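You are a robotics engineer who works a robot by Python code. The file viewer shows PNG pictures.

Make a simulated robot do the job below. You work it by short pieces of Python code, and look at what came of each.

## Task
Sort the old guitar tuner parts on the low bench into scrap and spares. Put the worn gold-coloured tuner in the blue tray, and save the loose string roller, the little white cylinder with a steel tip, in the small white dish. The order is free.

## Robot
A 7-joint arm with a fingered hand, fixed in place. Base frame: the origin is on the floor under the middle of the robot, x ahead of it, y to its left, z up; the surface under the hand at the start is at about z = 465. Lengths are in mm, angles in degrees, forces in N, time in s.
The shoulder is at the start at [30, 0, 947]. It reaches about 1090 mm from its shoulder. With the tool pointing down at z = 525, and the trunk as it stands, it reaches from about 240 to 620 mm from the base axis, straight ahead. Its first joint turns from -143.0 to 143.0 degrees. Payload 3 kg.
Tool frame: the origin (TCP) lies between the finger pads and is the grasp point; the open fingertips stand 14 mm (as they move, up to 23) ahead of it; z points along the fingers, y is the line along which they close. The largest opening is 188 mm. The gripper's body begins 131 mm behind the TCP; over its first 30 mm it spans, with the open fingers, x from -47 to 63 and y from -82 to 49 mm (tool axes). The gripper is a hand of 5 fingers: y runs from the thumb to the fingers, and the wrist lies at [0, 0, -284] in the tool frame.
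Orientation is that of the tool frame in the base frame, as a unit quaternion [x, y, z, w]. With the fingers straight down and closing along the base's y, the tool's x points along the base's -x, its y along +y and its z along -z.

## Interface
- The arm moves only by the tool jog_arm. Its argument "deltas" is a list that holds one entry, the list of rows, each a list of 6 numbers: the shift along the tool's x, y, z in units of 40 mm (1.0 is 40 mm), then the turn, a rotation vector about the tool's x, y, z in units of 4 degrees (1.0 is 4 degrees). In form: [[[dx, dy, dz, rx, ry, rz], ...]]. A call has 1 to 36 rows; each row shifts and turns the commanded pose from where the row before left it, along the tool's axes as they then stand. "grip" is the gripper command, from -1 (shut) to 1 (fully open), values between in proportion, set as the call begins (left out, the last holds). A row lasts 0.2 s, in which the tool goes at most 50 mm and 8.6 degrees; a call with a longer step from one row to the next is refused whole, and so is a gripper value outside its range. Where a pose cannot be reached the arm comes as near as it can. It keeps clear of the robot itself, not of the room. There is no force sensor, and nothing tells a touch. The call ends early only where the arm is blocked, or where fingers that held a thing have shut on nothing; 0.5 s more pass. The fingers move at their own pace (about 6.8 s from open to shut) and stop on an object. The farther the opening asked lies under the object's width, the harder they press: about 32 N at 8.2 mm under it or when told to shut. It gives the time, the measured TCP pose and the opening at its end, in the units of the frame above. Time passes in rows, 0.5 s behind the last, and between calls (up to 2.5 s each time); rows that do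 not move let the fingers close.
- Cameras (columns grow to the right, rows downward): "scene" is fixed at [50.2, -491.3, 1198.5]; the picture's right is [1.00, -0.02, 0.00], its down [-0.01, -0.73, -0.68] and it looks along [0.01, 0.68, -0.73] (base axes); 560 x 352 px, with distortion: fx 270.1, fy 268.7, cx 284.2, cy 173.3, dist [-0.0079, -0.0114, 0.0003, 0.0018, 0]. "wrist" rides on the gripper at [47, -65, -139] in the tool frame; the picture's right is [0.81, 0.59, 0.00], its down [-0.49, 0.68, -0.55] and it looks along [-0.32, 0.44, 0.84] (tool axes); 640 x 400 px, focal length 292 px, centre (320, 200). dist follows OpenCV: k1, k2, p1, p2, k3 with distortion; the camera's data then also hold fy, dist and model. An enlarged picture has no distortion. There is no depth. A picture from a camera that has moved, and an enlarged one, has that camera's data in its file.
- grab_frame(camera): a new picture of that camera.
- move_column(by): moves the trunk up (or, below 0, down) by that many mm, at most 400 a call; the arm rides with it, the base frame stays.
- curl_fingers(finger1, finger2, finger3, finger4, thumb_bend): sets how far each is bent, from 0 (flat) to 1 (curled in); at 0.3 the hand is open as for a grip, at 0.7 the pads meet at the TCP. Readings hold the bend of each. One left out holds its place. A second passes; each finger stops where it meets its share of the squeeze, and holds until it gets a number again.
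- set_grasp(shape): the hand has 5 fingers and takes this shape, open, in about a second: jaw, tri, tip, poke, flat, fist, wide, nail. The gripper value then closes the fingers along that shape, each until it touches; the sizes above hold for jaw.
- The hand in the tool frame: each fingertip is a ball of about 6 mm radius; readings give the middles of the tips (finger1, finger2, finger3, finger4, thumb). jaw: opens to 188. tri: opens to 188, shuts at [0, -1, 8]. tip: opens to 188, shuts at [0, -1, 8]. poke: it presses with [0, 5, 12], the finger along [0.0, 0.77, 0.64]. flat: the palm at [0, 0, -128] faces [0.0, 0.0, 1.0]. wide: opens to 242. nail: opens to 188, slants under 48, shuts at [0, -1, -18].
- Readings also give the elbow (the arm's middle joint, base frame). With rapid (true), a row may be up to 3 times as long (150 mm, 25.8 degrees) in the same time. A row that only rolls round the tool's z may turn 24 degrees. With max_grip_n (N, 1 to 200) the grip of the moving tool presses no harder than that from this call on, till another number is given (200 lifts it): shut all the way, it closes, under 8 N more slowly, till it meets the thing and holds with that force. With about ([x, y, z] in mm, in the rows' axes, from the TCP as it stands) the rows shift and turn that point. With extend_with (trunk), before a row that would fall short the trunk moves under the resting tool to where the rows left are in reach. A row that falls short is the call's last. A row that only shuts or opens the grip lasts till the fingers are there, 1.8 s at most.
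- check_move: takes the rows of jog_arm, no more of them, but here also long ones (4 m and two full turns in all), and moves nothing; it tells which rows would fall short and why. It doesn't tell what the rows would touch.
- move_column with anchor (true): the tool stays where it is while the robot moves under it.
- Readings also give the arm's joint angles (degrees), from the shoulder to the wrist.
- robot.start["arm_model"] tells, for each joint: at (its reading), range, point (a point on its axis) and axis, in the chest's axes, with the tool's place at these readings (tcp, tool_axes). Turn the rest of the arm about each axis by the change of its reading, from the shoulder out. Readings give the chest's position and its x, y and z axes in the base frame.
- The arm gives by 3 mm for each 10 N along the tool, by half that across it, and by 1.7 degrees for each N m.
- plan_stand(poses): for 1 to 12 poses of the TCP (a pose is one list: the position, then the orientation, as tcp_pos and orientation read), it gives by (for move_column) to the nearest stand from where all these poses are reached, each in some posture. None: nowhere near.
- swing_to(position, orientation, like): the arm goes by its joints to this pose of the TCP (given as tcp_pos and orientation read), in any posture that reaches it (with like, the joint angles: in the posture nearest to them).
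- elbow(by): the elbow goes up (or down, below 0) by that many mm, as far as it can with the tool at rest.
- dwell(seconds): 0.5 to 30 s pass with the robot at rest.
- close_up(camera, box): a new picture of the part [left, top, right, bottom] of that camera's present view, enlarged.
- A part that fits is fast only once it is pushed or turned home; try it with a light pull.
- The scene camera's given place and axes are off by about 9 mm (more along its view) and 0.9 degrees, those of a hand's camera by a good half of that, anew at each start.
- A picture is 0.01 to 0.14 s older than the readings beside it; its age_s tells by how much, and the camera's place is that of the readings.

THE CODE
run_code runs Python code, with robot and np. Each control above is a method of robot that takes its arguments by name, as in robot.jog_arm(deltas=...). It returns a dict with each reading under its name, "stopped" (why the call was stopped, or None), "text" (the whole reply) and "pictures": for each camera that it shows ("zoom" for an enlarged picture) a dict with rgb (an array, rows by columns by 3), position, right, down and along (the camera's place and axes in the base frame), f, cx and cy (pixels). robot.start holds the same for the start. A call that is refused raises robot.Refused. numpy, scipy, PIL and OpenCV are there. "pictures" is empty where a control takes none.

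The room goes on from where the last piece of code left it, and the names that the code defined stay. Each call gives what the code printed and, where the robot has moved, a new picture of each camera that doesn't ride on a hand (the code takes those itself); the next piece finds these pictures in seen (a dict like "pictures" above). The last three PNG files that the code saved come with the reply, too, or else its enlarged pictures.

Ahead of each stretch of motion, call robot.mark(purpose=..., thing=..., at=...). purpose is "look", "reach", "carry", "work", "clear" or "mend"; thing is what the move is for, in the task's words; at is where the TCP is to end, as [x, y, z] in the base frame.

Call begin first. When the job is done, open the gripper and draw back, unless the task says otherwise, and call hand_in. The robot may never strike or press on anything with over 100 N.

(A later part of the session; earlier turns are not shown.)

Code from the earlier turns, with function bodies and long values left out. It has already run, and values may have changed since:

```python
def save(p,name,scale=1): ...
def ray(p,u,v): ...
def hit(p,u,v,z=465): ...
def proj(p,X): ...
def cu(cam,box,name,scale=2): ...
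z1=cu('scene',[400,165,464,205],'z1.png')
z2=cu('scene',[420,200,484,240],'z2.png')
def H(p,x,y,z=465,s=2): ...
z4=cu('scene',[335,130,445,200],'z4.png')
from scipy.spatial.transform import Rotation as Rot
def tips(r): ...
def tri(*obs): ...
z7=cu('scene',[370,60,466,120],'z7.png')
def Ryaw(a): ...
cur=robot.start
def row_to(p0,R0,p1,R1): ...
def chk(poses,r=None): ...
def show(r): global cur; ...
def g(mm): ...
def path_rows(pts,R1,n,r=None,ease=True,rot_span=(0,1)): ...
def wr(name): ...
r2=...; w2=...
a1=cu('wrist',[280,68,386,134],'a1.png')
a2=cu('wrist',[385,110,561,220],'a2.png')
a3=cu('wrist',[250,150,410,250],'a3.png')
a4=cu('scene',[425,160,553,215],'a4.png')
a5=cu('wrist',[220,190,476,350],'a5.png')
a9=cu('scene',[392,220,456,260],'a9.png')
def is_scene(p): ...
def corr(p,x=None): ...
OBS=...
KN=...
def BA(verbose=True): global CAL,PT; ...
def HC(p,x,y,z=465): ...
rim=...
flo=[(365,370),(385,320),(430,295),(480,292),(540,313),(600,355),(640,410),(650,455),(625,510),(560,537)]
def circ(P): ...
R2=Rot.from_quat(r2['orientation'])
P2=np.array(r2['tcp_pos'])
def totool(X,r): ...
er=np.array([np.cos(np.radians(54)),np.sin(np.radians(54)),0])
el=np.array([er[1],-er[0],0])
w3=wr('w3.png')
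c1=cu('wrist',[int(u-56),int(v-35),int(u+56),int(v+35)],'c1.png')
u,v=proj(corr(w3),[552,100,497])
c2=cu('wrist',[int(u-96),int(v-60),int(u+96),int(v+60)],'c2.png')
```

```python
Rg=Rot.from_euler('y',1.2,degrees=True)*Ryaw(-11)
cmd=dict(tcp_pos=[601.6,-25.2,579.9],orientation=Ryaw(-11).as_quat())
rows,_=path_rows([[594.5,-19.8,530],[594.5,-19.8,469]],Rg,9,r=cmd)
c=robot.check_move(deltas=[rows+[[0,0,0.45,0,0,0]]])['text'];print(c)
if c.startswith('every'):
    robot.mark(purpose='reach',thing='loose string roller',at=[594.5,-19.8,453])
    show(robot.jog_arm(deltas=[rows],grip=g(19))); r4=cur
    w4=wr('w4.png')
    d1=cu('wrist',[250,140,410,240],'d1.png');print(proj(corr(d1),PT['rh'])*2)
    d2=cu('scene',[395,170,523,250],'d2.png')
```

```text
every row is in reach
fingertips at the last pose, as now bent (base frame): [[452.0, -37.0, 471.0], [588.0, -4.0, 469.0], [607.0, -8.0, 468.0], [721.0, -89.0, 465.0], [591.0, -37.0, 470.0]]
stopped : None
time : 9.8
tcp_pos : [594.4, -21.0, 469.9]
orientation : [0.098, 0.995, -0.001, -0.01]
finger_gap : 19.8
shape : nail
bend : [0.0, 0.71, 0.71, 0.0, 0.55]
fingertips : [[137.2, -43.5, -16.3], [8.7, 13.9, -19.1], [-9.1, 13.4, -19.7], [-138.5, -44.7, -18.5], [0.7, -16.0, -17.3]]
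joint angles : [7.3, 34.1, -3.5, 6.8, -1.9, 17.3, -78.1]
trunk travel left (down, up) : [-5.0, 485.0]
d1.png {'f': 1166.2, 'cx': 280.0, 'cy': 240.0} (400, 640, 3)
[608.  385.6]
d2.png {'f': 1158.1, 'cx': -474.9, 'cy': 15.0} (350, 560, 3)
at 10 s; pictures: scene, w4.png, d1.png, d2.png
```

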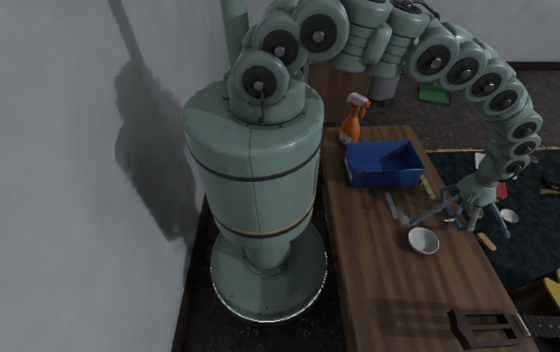

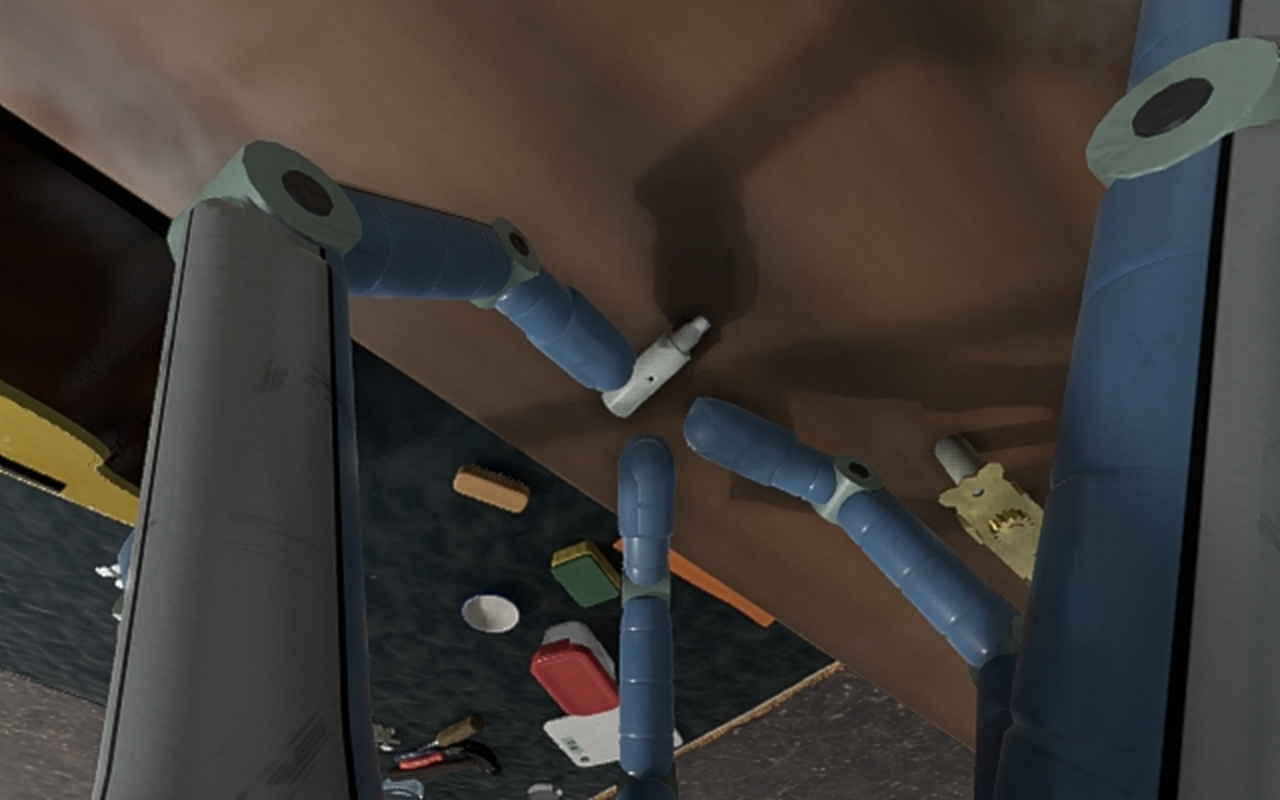

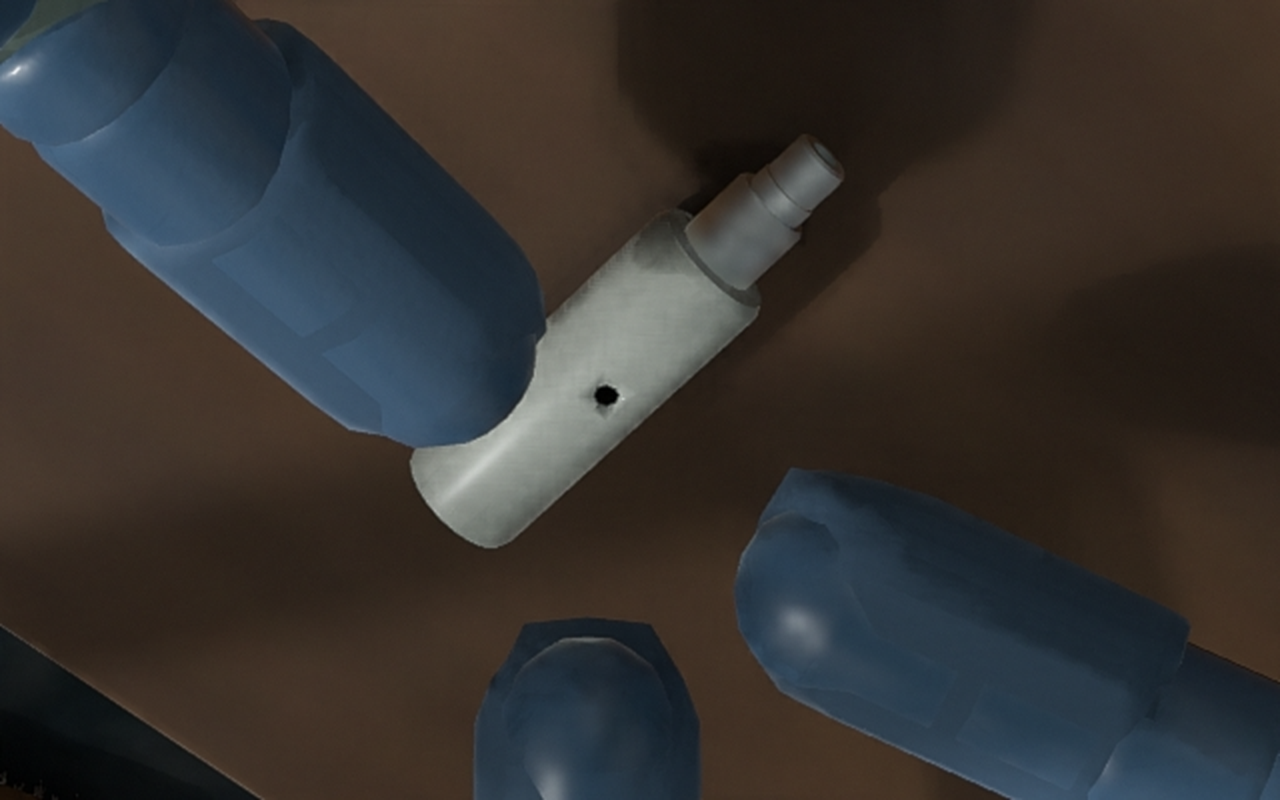

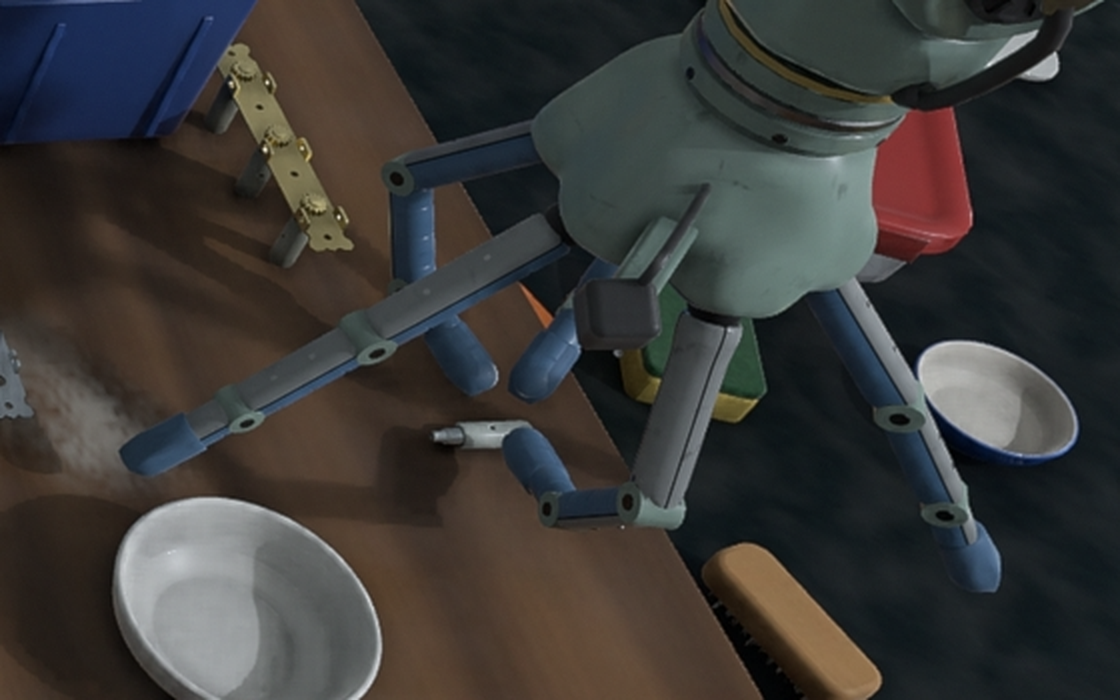

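```python
OBS['rh']+=[(c1,618,425,8),(d1,606,395,6)]
for k,q in zip(('h1','h2','h3','h4'),[(429,161),(575,317),(721,474),(833,595)]): OBS[k].append((c2,q[0],q[1],6))
OBS['h1'].append((w4,979,493,2))
T4=tips(r4)
KN+=[(T4[0],d2,140,457,6),(T4[1],d2,477,375,6),(T4[2],d2,529,383,6),(T4[3],d2,975,571,8),(T4[4],d2,523,445,6),(T4[1],d1,830,600,12),(T4[2],d1,587,733,12),(T4[4],d1,432,338,12)]
BA()
print(T4)
for q in [(457,503),(718,260),(826,156)]:
    X=HC(d1,*q,469.7);print(X,totool(X,r4))
print('tuner corner in tool',totool([559.3,46.6,497.3],r4))
```

```text
cal [3.08, -7.05, 4.23, 0.19, 0.18, 0.92, -2.93, -1.46, 0.55, -0.34, 0.11, -0.01] rms 0.5448655858047101
h1 [551.8  51.4 498.8] [0.9 1.1 1.5] [[0.0, -1.0], [0.0, -0.0], [6.0, 10.0], [-2.0, -2.0]]
h2 [551.9  82.9 498.3] [0.9 1.1 1.5] [[0.0, 1.0], [0.0, -0.0], [3.0, 9.0]]
h3 [551.9 118.1 498.1] [1.  1.2 1.6] [[-0.0, 0.0], [-0.0, -0.0], [3.0, 9.0]]
h4 [551.9 147.7 497.8] [1.  1.3 1.6] [[-0.0, 1.0], [0.0, 0.0], [2.0, 7.0]]
s1 [422.3  96.5 467.2] [0.8 1.3 1.7] [[-0.0, -1.0], [-0.0, -0.0]]
s2 [422.2  82.  467.2] [0.8 1.3 1.7] [[0.0, 0.0], [0.0, 0.0]]
s3 [422.3  65.  467.3] [0.8 1.3 1.7] [[-0.0, -1.0], [-0.0, -0.0]]
s4 [422.3  47.1 467.2] [0.8 1.2 1.7] [[-0.0, -0.0], [-0.0, -0.0]]
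rh [592.1 -20.9 476. ] [0.9 1.  1.7] [[-0.0, -0.0], [-1.0, -0.0], [6.0, 17.0], [0.0, -1.0]]
c1 [1022.5  332.7    5. ] [6.1 4.6 8.2] [[0.0, -0.0], [0.0, -0.0]]
c2 [989.8 634.1  10.2] [5.5 7.  7.5] [[-0.0, 0.0], [0.0, -0.0]]
bc [646.4 496.8 457.3] [3.2 4.4 4.8] [[0.0, 0.0], [0.0, -0.0]]
tr [533.3 276.4 553.6] [1.8 1.9 3.3] [[-1.0, -0.0], [-1.0, 0.0]]
bowl [1226.9  269.6   36. ] [24.6 14.  26. ] [[-1.0, 0.0], [-0.0, 0.0]]
btn [1480.8  665.6   25. ] [11.9  9.4  9.4] [[-0.0, 1.0], [1.0, -1.0]]
noz [367.5 327.3 679.4] [0.8 1.3 1.7] [[-1.0, -1.0], [-1.0, -0.0]]
[[3.0, 2.0], [4.0, 1.0], [3.0, 1.0], [-0.0, -0.0], [-2.0, -3.0], [-3.0, 3.0], [-4.0, -3.0], [3.0, -1.0], [-7.0, -3.0], [2.0, 2.0], [15.0, 5.0], [1.0, 0.0], [-1.0, -1.0], [-1.0, -4.0], [-1.0, -6.0], [1.0, -1.0], [4.0, -2.0], [4.0, -3.0], [-2.0, 2.0], [0.0, 1.0], [-6.0, 10.0], [1.0, 7.0], [0.0, -15.0]]
[[451.7 -36.9 489.1]
 [589.   -5.7 489.1]
 [606.3  -9.6 489.4]
 [721.9 -91.9 485.8]
 [590.9 -36.6 487.3]]
[608.2 -19.8 469.7] [-13.3   3.8  -0.1]
[582.3 -19.8 469.7] [12.1 -1.2  0.4]
[572.2 -20.  469.7] [21.9 -3.3  0.6]
tuner corner in tool [ 48.1  59.3 -26.7]
at 10 s; pictures: none, as the robot has not moved
```

```python
cmd=dict(tcp_pos=cur['tcp_pos'],orientation=Rg.as_quat())
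rows,_=path_rows([[594.5,-19.7,464],[594.5,-19.7,452.6]],Rg,4,r=cmd)
show(robot.jog_arm(deltas=[rows]))
show(robot.jog_arm(deltas=[[[0]*6]*3],grip=-1,max_grip_n=5)); r5=cur
e1=cu('wrist',[250,150,410,250],'e1.png')
e2=cu('scene',[395,170,523,250],'e2.png')
print(tips(cur))
```

```text
stopped : None
time : 11.1
tcp_pos : [594.5, -20.0, 452.7]
orientation : [0.098, 0.995, -0.001, -0.009]
finger_gap : 19.9
shape : nail
bend : [0.0, 0.71, 0.71, 0.0, 0.55]
fingertips : [[137.2, -43.5, -16.3], [8.7, 13.9, -19.1], [-9.1, 13.4, -19.7], [-138.5, -44.7, -18.5], [0.4, -15.0, -19.0]]
joint angles : [7.2, 35.4, -3.4, 5.6, -2.3, 17.6, -78.0]
trunk travel left (down, up) : [-5.0, 485.0]
stopped : None
time : 12.9
tcp_pos : [589.3, -19.2, 452.5]
orientation : [0.097, 0.995, -0.003, -0.02]
finger_gap : 7.4
shape : nail
bend : [0.04, 0.73, 0.73, 0.17, 0.57]
fingertips : [[129.8, -41.1, -11.6], [4.7, 6.9, -18.4], [-4.8, 7.0, -18.8], [-114.3, -38.0, 0.3], [0.4, -10.1, -19.7]]
joint angles : [7.1, 35.6, -3.4, 5.0, -2.5, 18.5, -78.0]
trunk travel left (down, up) : [-5.0, 485.0]
e1.png {'f': 1166.2, 'cx': 280.0, 'cy': 200.0} (400, 640, 3)
e2.png {'f': 1158.1, 'cx': -474.9, 'cy': 15.0} (350, 560, 3)
[[454.6 -34.4 469.6]
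 [586.8 -11.5 471. ]
 [596.1 -13.2 471. ]
 [694.  -78.6 448.1]
 [587.8 -29.  472.3]]
at 13 s; pictures: scene, e1.png, e2.png
```

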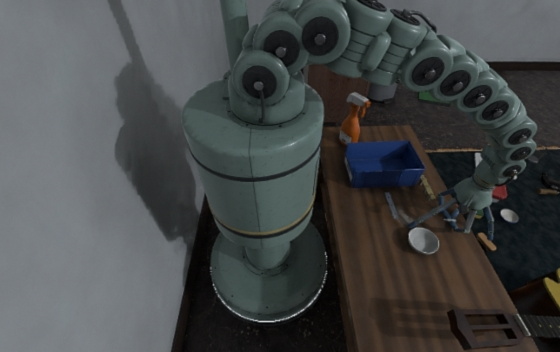

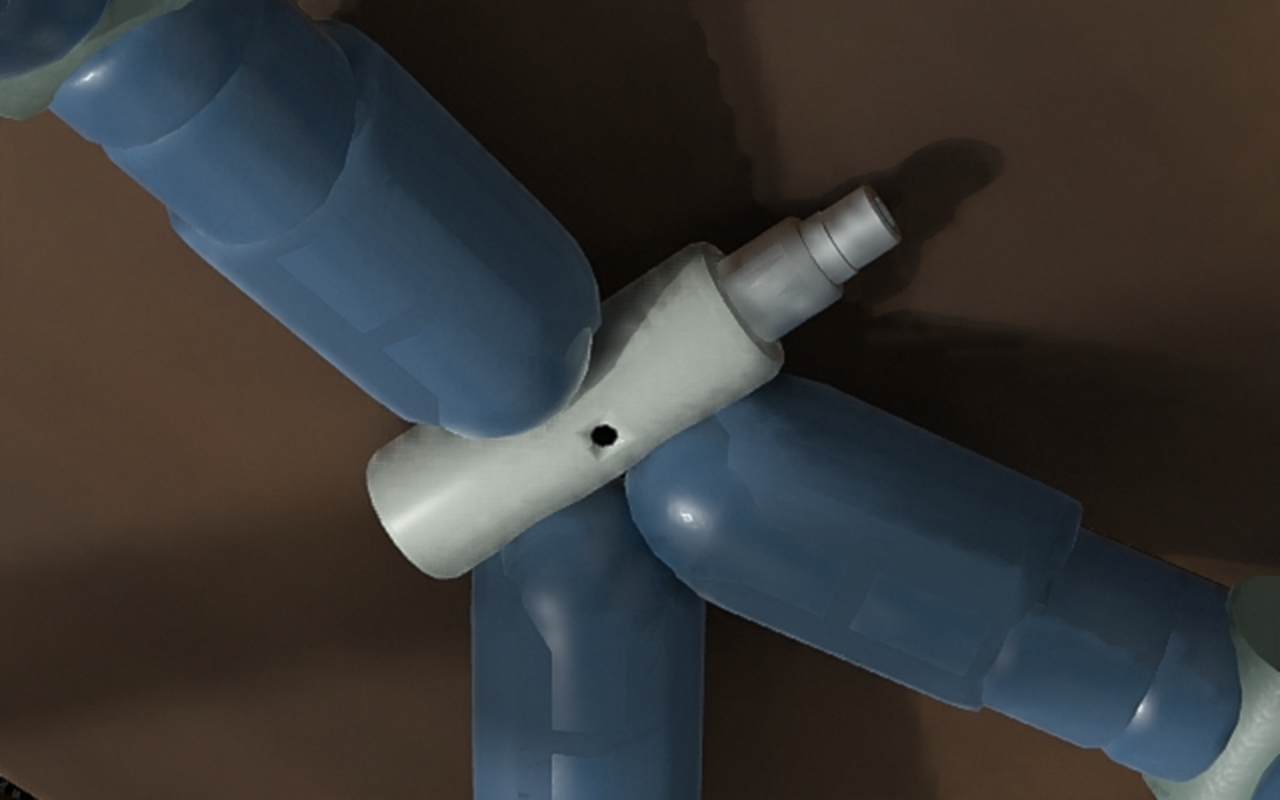

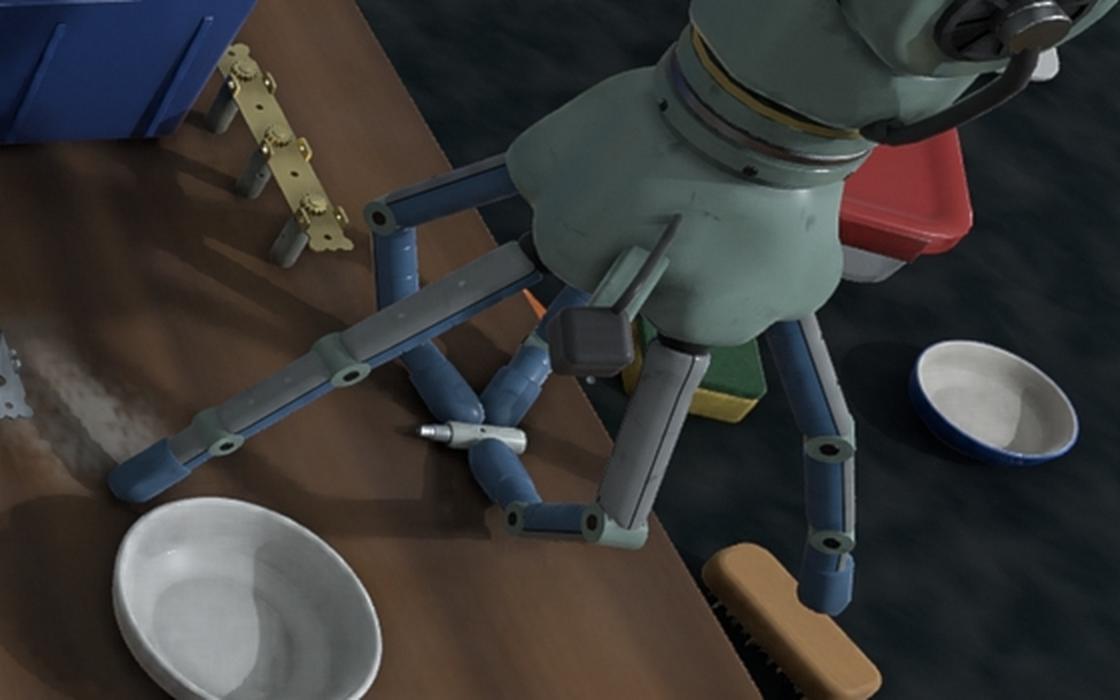

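```python
r=robot.grab_frame(camera='wrist');print(r['text']);print({k:v for k,v in r.items() if k not in('pictures','text')})
w5=r['pictures']['wrist'];save(w5,'w5.png',2)
e3=cu('scene',[395,170,523,250],'e3.png')
print([proj(corr(e3),t)*2 for t in tips(r5)])
print(robot.check_move(deltas=[[[0,0,0,0,0,0]]])['text'])
print(r5['text'])
```

```text
taken
{'stopped': None, 'taken': ''}
e3.png {'f': 1158.1, 'cx': -474.9, 'cy': 15.0} (350, 560, 3)
[array([128.8, 480. ]), array([461.1, 413.8]), array([488.1, 416.9]), array([812.1, 597.2]), array([486.7, 451.9])]
every row is in reach
fingertips at the last pose, as now bent (base frame): [[460.0, -35.0, 465.0], [592.0, -11.0, 470.0], [602.0, -13.0, 470.0], [700.0, -77.0, 449.0], [593.0, -28.0, 470.0]]
time: 12.9
tcp_pos: [589.3, -19.2, 452.5]
orientation: [0.097, 0.995, -0.003, -0.02]
finger_gap: 7.4
shape: nail
bend: [0.04, 0.73, 0.73, 0.17, 0.57]
fingertips: [[129.8, -41.1, -11.6], [4.7, 6.9, -18.4], [-4.8, 7.0, -18.8], [-114.3, -38.0, 0.3], [0.4, -10.1, -19.7]]
joint angles: [7.1, 35.6, -3.4, 5.0, -2.5, 18.5, -78.0]
elbow: [457.2, -20.8, 914.6]
joints allow a turn about the tool's z of: [260.0, -100.0]
trunk travel left (down, up): [-5.0, 485.0]
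chest position: [-1.3, 0.7, 980.2]
chest axes: [[1.0, 0.0, 0.0003], [0.0, 1.0, 0.0], [-0.0003, 0.0, 1.0]]
at 13 s; pictures: scene, w5.png, e3.png
```

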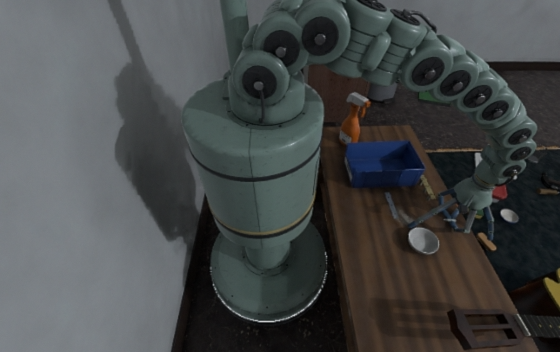

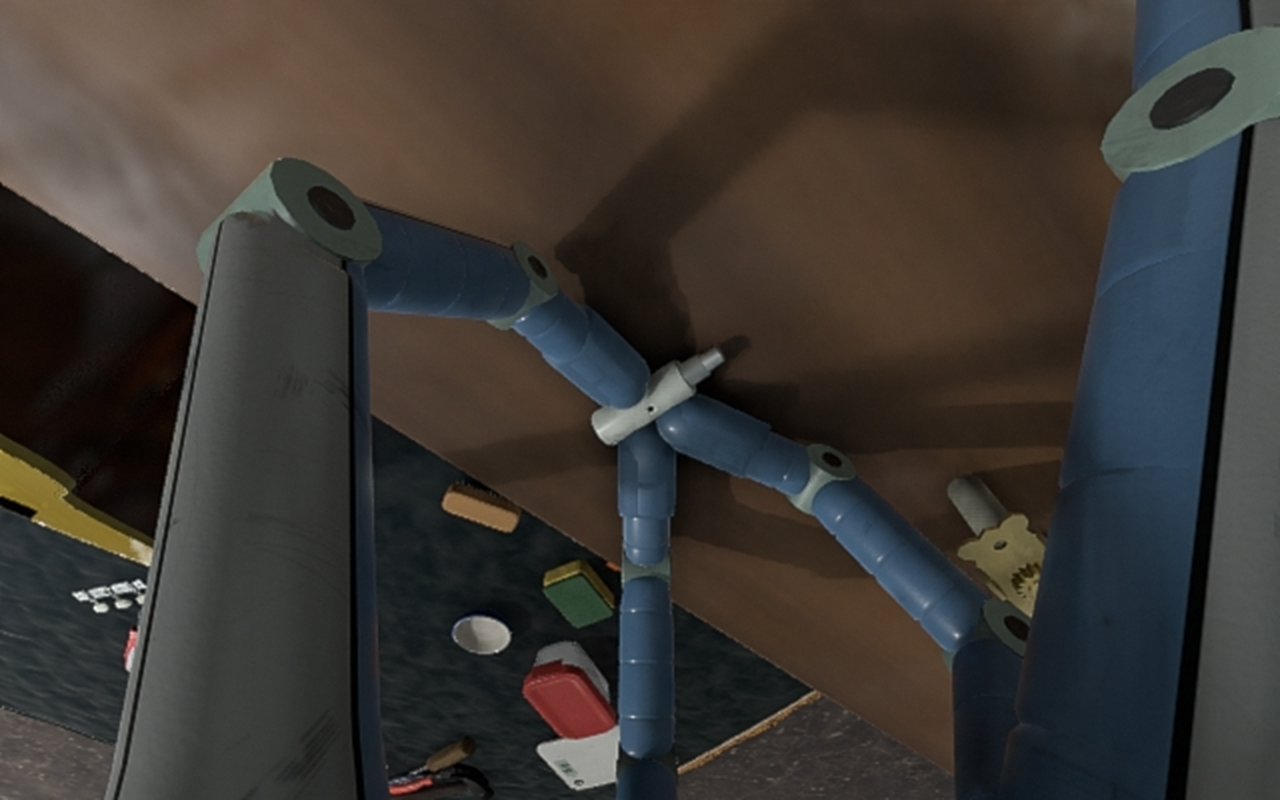

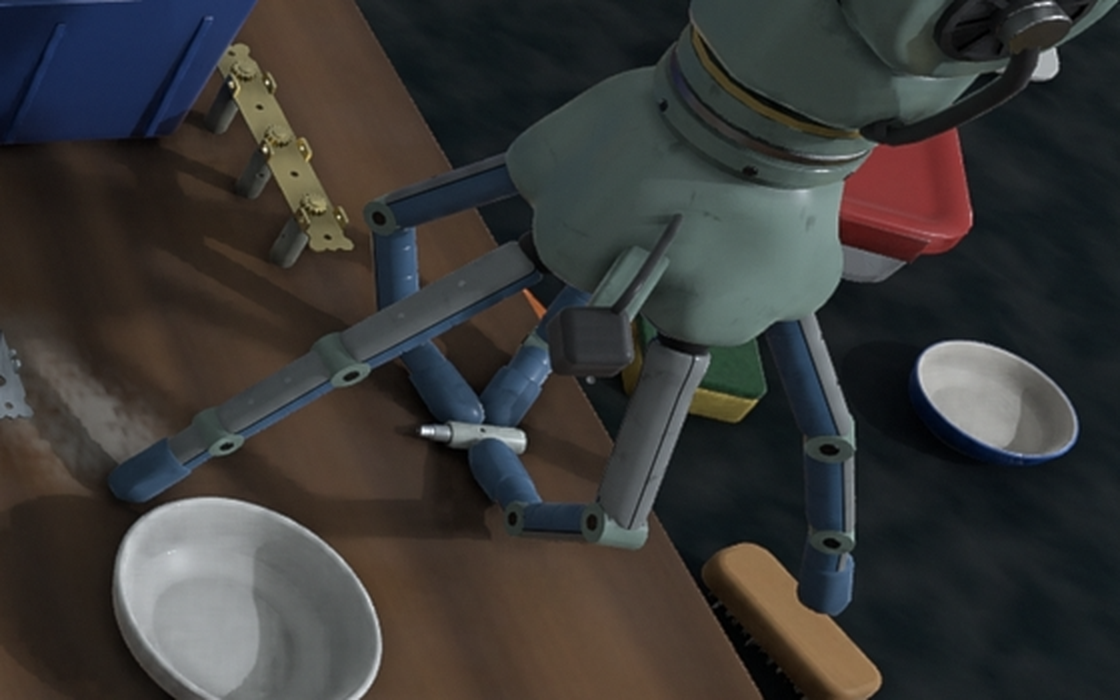

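```python
robot.mark(purpose='carry',thing='loose string roller',at=[464.5,-98.5,478])
cmd=dict(tcp_pos=[594.5,-19.7,452.6],orientation=Rg.as_quat())
rows,_=path_rows([[594.5,-19.7,516.6]],Rg,8,r=cmd,ease=False)
show(robot.jog_arm(deltas=[rows])); r6=cur
f1=cu('wrist',[250,150,410,250],'f1.png')
f2=cu('scene',[395,170,523,250],'f2.png')
print(tips(cur))
```

```text
stopped : None
time : 15.0
tcp_pos : [594.8, -18.1, 514.7]
orientation : [0.097, 0.995, 0.0, -0.012]
finger_gap : 6.8
shape : nail
bend : [0.2, 0.73, 0.73, 0.2, 0.57]
fingertips : [[108.7, -35.0, 2.0], [4.7, 6.9, -18.4], [-4.8, 7.0, -18.8], [-109.4, -34.7, 2.4], [-0.2, -10.0, -18.2]]
joint angles : [7.9, 31.1, -4.3, 9.2, -0.6, 17.2, -77.8]
trunk travel left (down, up) : [-5.0, 485.0]
f1.png {'f': 1166.2, 'cx': 280.0, 'cy': 200.0} (400, 640, 3)
f2.png {'f': 1158.1, 'cx': -474.9, 'cy': 15.0} (350, 560, 3)
[[481.4 -31.4 515.4]
 [592.  -10.5 533.2]
 [601.3 -12.2 533.4]
 [695.4 -73.3 509.8]
 [593.5 -28.  532.9]]
at 15 s; pictures: scene, f1.png, f2.png
```

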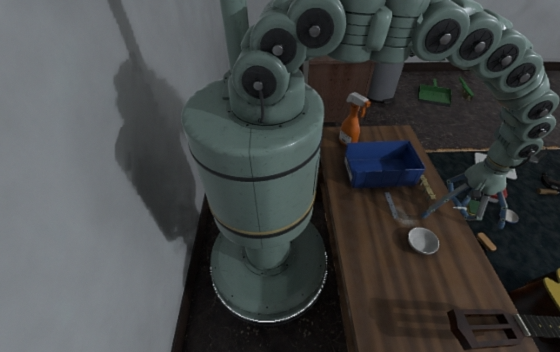

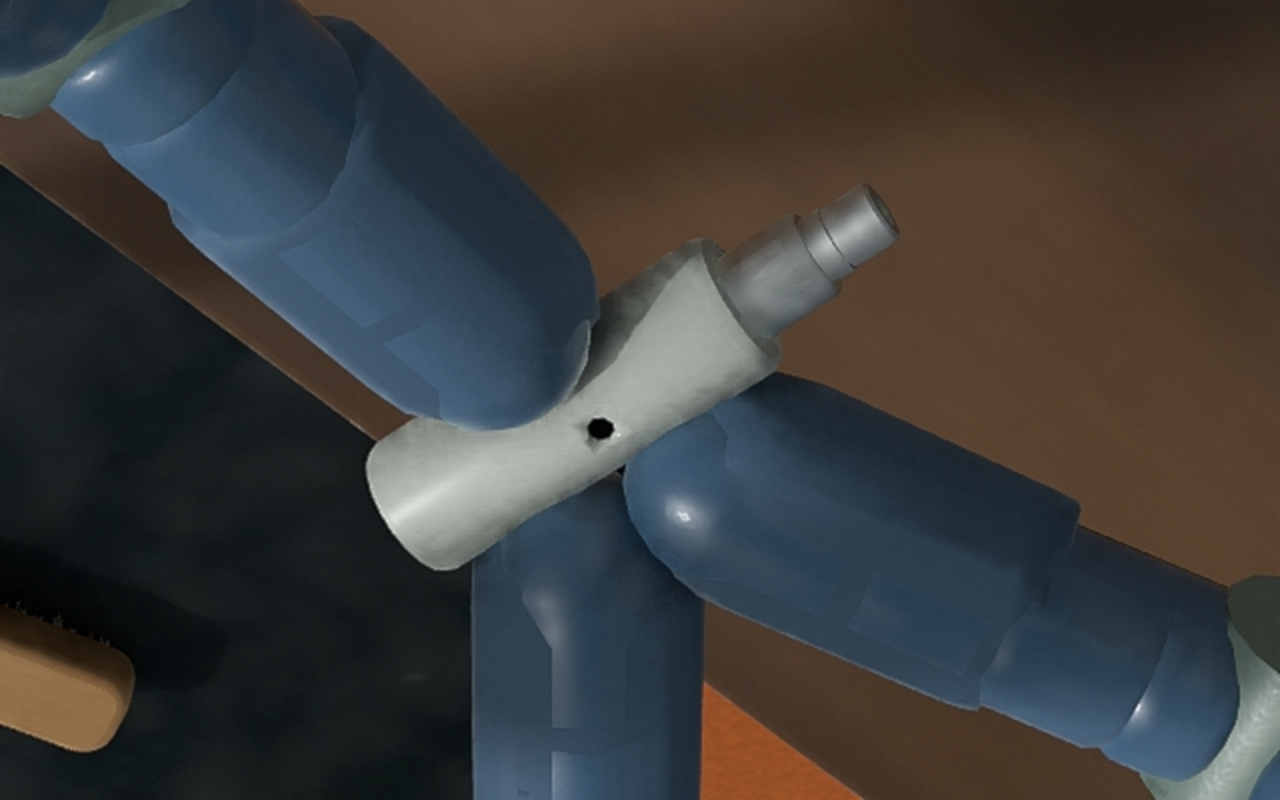

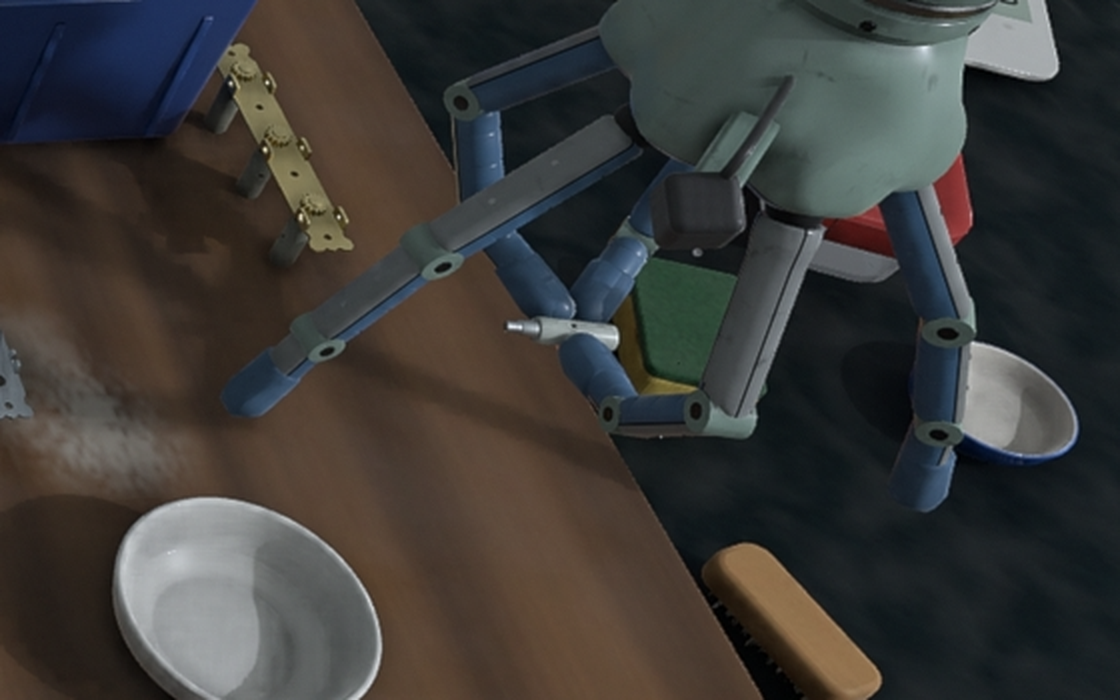

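```python
ANG=[-18,54,126,198,270]
def joint_from(pic,q,r,k):
    R=Rot.from_quat(r['orientation']);P=np.array(r['tcp_pos']);a=np.radians(ANG[k])
    er=np.array([np.cos(a),np.sin(a),0]);el=np.array([er[1],-er[0],0])
    o,d=ray(corr(pic),q[0]/2,q[1]/2);o=R.inv().apply(o-P);d=R.inv().apply(d)
    lat=6.5*np.sign(o@el);X=o+d*(lat-o@el)/(d@el);return round(float(X@er),1),round(float(X[2]),1)
print('bend .2',[joint_from(f2,q,r6,0) for q in[(440,267),(327,350)]],[joint_from(f2,q,r6,3) for q in[(947,332),(939,433)]])
print('bend 0',[joint_from(a4,q,r2,0) for q in[(372,242),(214,335)]],[joint_from(a4,q,r2,3) for q in[(968,304),(1014,423)]])
print('bend .3',[joint_from(z7,q,robot.start,0) for q in[(292,110),(189,292)]],[joint_from(z7,q,robot.start,3) for q in[(886,98),(874,276)]])
def hand_pts(chains):
    out=[]
    for k,ch in enumerate(chains):
        a=np.radians(ANG[k]);Q=np.array([[r*np.cos(a),r*np.sin(a),z] for r,z in ch])
        out.append(np.vstack([np.linspace(Q[i],Q[i+1],16) for i in range(len(Q)-1)]))
    return np.array(out)
from scipy.spatial import cKDTree
def box(lo,hi,st=2.):
    ax=[np.linspace(a,b,max(2,int((b-a)/st)+1)) for a,b in zip(lo,hi)];return np.array(np.meshgrid(*ax)).reshape(3,-1).T
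th=np.linspace(0,2*np.pi,150)
DC=np.array([464.5,-98.5])
dish=np.vstack([np.c_[DC[0]+rr*np.cos(th),DC[1]+rr*np.sin(th),np.full(150,zz)] for rr,zz in[(42,493),(39.5,493),(37,485),(33,477),(24,470),(41,485),(37,475)]])
tray=np.vstack([box([303,125,465],[537,131,554]),box([303,272,465],[535,278,554]),box([531,128,465],[537,277,554]),box([522,131,530],[532,272,548]),box([296,126,465],[310,275,520]),box([300,126,465],[308,142,554]),box([300,260,465],[308,275,554])])
tuner=np.vstack([box([544,46.5,496],[559.5,152.5,497.5],1)]+[box([544,y,497],[559.5,y+8,504],1) for y in(55,90,125)]+[box([547,y-5,465],[557,y+5,497]) for y in(66,101,136)])
bottle=box([295,320,465],[380,420,695],6)
KD={k:cKDTree(v) for k,v in dict(dish=dish,tray=tray,tuner=tuner,bottle=bottle).items()}
def clear(poses,chains):
    Hh=hand_pts(chains);res={}
    for i,(p,R) in enumerate(poses):
        W=R.apply(Hh.reshape(-1,3))+p
        for k,t in KD.items():
            d=t.query(W)[0]-7;j=d.argmin()
            if k not in res or d[j]<res[k][0]: res[k]=(round(float(d[j]),1),'row',i,'finger',int(j//Hh.shape[1])+1)
        res['table']=min(res.get('table',1e9),round(float(W[:,2].min()-7-465),1))
    return res
B02=[(41,-129),(78,-74),(101,-32),(114.5,2)];B0=[(41,-129),(85,-79),(117,-43),(143,-16)];NL=[(41,-129),(69,-69),(45,-28),(9.5,-18.5)]
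cmd=dict(tcp_pos=[594.5,-19.7,516.6],orientation=Rg.as_quat())
rows,poses=path_rows([[520,-65,525],[464.5,-98.5,530],[464.5,-98.5,520],[464.5,-98.5,478]],Ryaw(20),14,r=cmd,rot_span=(0,.85))
print(clear(poses,[B02,NL,NL,B02,NL]));print(robot.check_move(deltas=[rows])['text'])
for zz in (490,495): print('rim',zz,circ([HC(a9,*q,zz) for q in rim]))
for zz in (467,469,471): print('floor',zz,circ([HC(a9,*q,zz) for q in flo]))
```

```text
bend .2 [(82.5, -77.2), (103.3, -35.0)] [(83.4, -78.7), (104.2, -35.8)]
bend 0 [(84.6, -78.5), (117.5, -43.2)] [(86.2, -78.9), (118.1, -42.9)]
bend .3 [(79.6, -74.2), (95.2, -28.5)] [(80.8, -74.0), (96.0, -28.6)]
{'dish': (4.2, 'row', 13, 'finger', 5), 'tray': (87.6, 'row', 0, 'finger', 2), 'tuner': (49.7, 'row', 0, 'finger', 2), 'bottle': (326.5, 'row', 1, 'finger', 2), 'table': 4.0}
every row is in reach
fingertips at the last pose, as now bent (base frame): [[374.0, -167.0, 475.0], [458.0, -92.0, 496.0], [467.0, -89.0, 496.0], [579.0, -93.0, 475.0], [468.0, -106.0, 495.0]]
rim 490 (array([466.5, -97.4]), np.float64(42.10317881707678))
rim 495 (array([ 463.6, -100.1]), np.float64(41.80677748289865))
floor 467 (array([466.9, -96.8]), np.float64(23.171505579120296))
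floor 469 (array([465.8, -97.8]), np.float64(23.108302464773168))
floor 471 (array([464.6, -98.9]), np.float64(23.045099350418724))
at 15 s; pictures: scene
```

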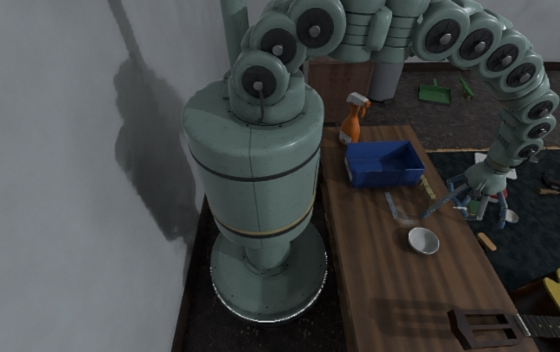

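```python
B02=[(41,-129),(83,-77),(103.5,-35),(114.5,2)]
rows,poses=path_rows([[520,-65,525],[465,-98.5,530],[465,-98.5,520],[465,-98.5,477]],Ryaw(20),14,r=cmd,rot_span=(0,.85))
robot.mark(purpose='carry',thing='loose string roller',at=[465,-98.5,477])
show(robot.jog_arm(deltas=[rows])); r7=cur
g1=cu('wrist',[190,105,446,265],'g1.png')
g2=cu('scene',[370,200,482,270],'g2.png')
print(tips(cur))
```

```text
stopped : None
time : 18.4
tcp_pos : [464.6, -97.5, 475.7]
orientation : [-0.172, 0.985, -0.001, -0.003]
finger_gap : 6.5
shape : nail
bend : [0.2, 0.73, 0.73, 0.2, 0.57]
fingertips : [[108.7, -35.0, 2.0], [4.6, 6.7, -17.5], [-4.8, 7.0, -18.8], [-109.4, -34.7, 2.4], [0.3, -9.6, -18.8]]
joint angles : [17.1, 27.6, -4.2, 20.6, 3.4, 5.0, -122.0]
trunk travel left (down, up) : [-5.0, 485.0]
g1.png {'f': 728.9, 'cx': 325.0, 'cy': 237.5} (400, 640, 3)
g2.png {'f': 1329.6, 'cx': -421.0, 'cy': -132.2} (350, 560, 3)
[[ 374.2 -167.3  474.4]
 [ 458.1  -92.7  493.2]
 [ 466.8  -89.2  494.5]
 [ 579.3  -93.1  472.6]
 [ 467.7 -106.6  494.5]]
at 18 s; pictures: scene, g1.png, g2.png
```

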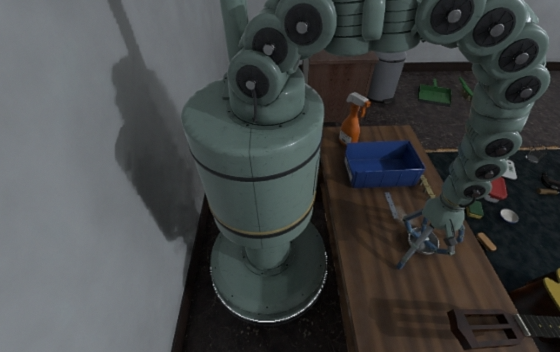

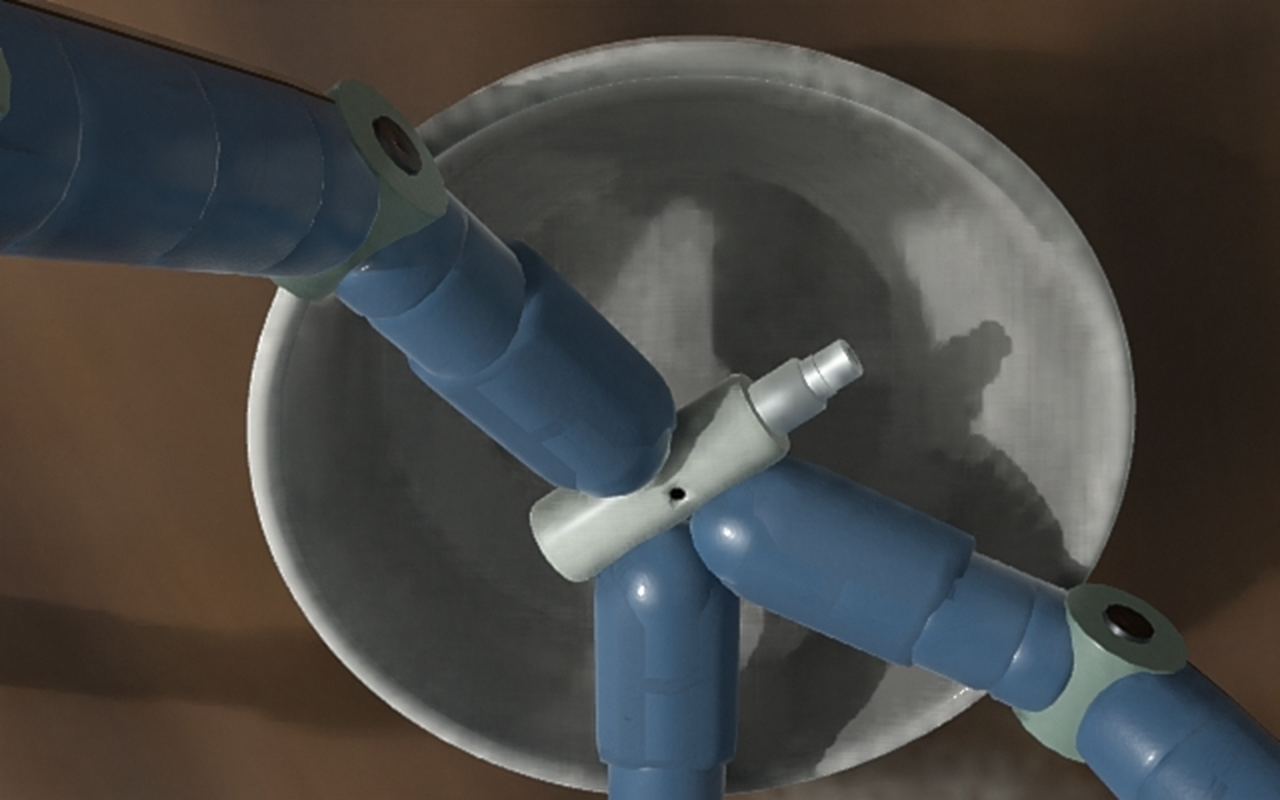

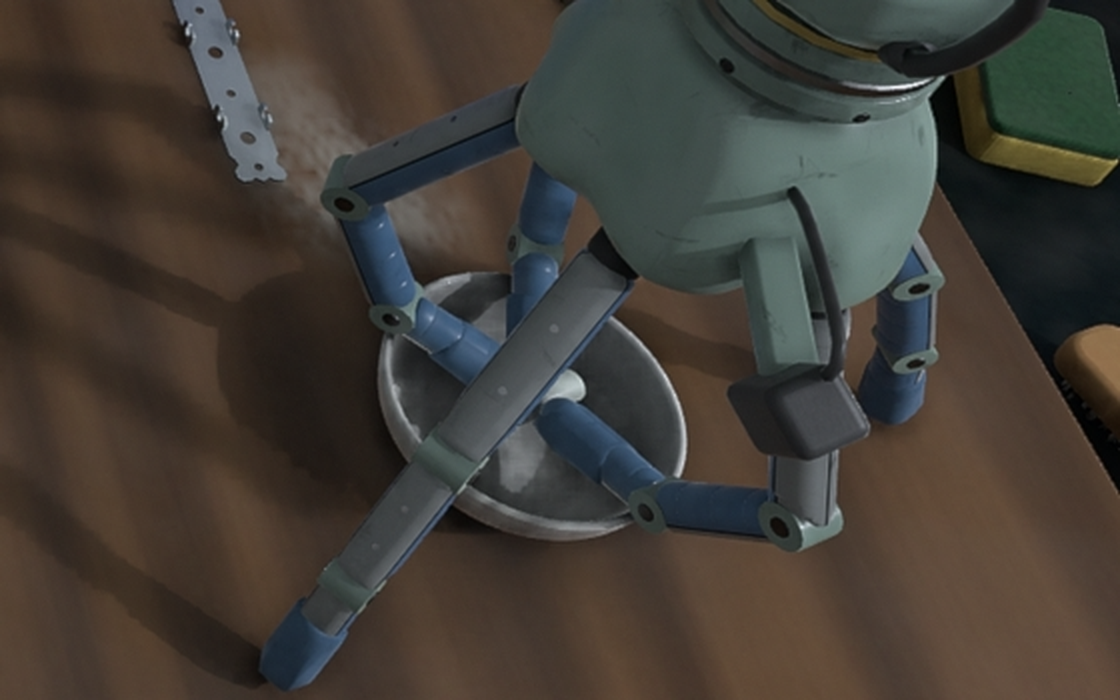

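```python
rimw=[(255,430),(285,580),(400,715),(560,782),(800,777),(980,690),(1100,530),(1126,400),(1080,245),(950,120),(800,66),(680,58),(520,95)]
for zz in (488,492,496): print('rim',zz,circ([HC(g1,*q,zz) for q in rimw]),circ([HC(a9,*q,zz) for q in rim]))
robot.mark(purpose='clear',thing='loose string roller',at=[465,-98.5,477])
show(robot.jog_arm(deltas=[[[0]*6]],grip=g(17))); r8=cur
h1=cu('wrist',[190,105,446,265],'h1.png')
h2=cu('scene',[370,200,482,270],'h2.png')
```

```text
rim 488 (array([463.2, -95.8]), np.float64(44.25496755765292)) (array([467.7, -96.3]), np.float64(42.2217393507516))
rim 492 (array([462.6, -98.4]), np.float64(42.83580526352467)) (array([465.3, -98.4]), np.float64(41.9846182834056))
rim 496 (array([ 462. , -100.9]), np.float64(41.41664296939454)) (array([ 463. , -100.6]), np.float64(41.747497216060566))
stopped : None
time : 19.5
tcp_pos : [464.5, -97.4, 475.9]
orientation : [-0.172, 0.985, 0.0, -0.002]
finger_gap : 15.8
shape : nail
bend : [0.2, 0.72, 0.72, 0.2, 0.55]
fingertips : [[108.7, -35.0, 2.0], [7.6, 10.4, -17.7], [-9.3, 11.9, -19.2], [-109.4, -34.7, 2.4], [-0.2, -15.4, -17.7]]
joint angles : [17.1, 27.6, -4.1, 20.6, 3.5, 5.0, -122.2]
trunk travel left (down, up) : [-5.0, 485.0]
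h1.png {'f': 728.9, 'cx': 325.0, 'cy': 237.5} (400, 640, 3)
h2.png {'f': 1329.6, 'cx': -421.0, 'cy': -132.2} (350, 560, 3)
at 20 s; pictures: scene, h1.png, h2.png
```

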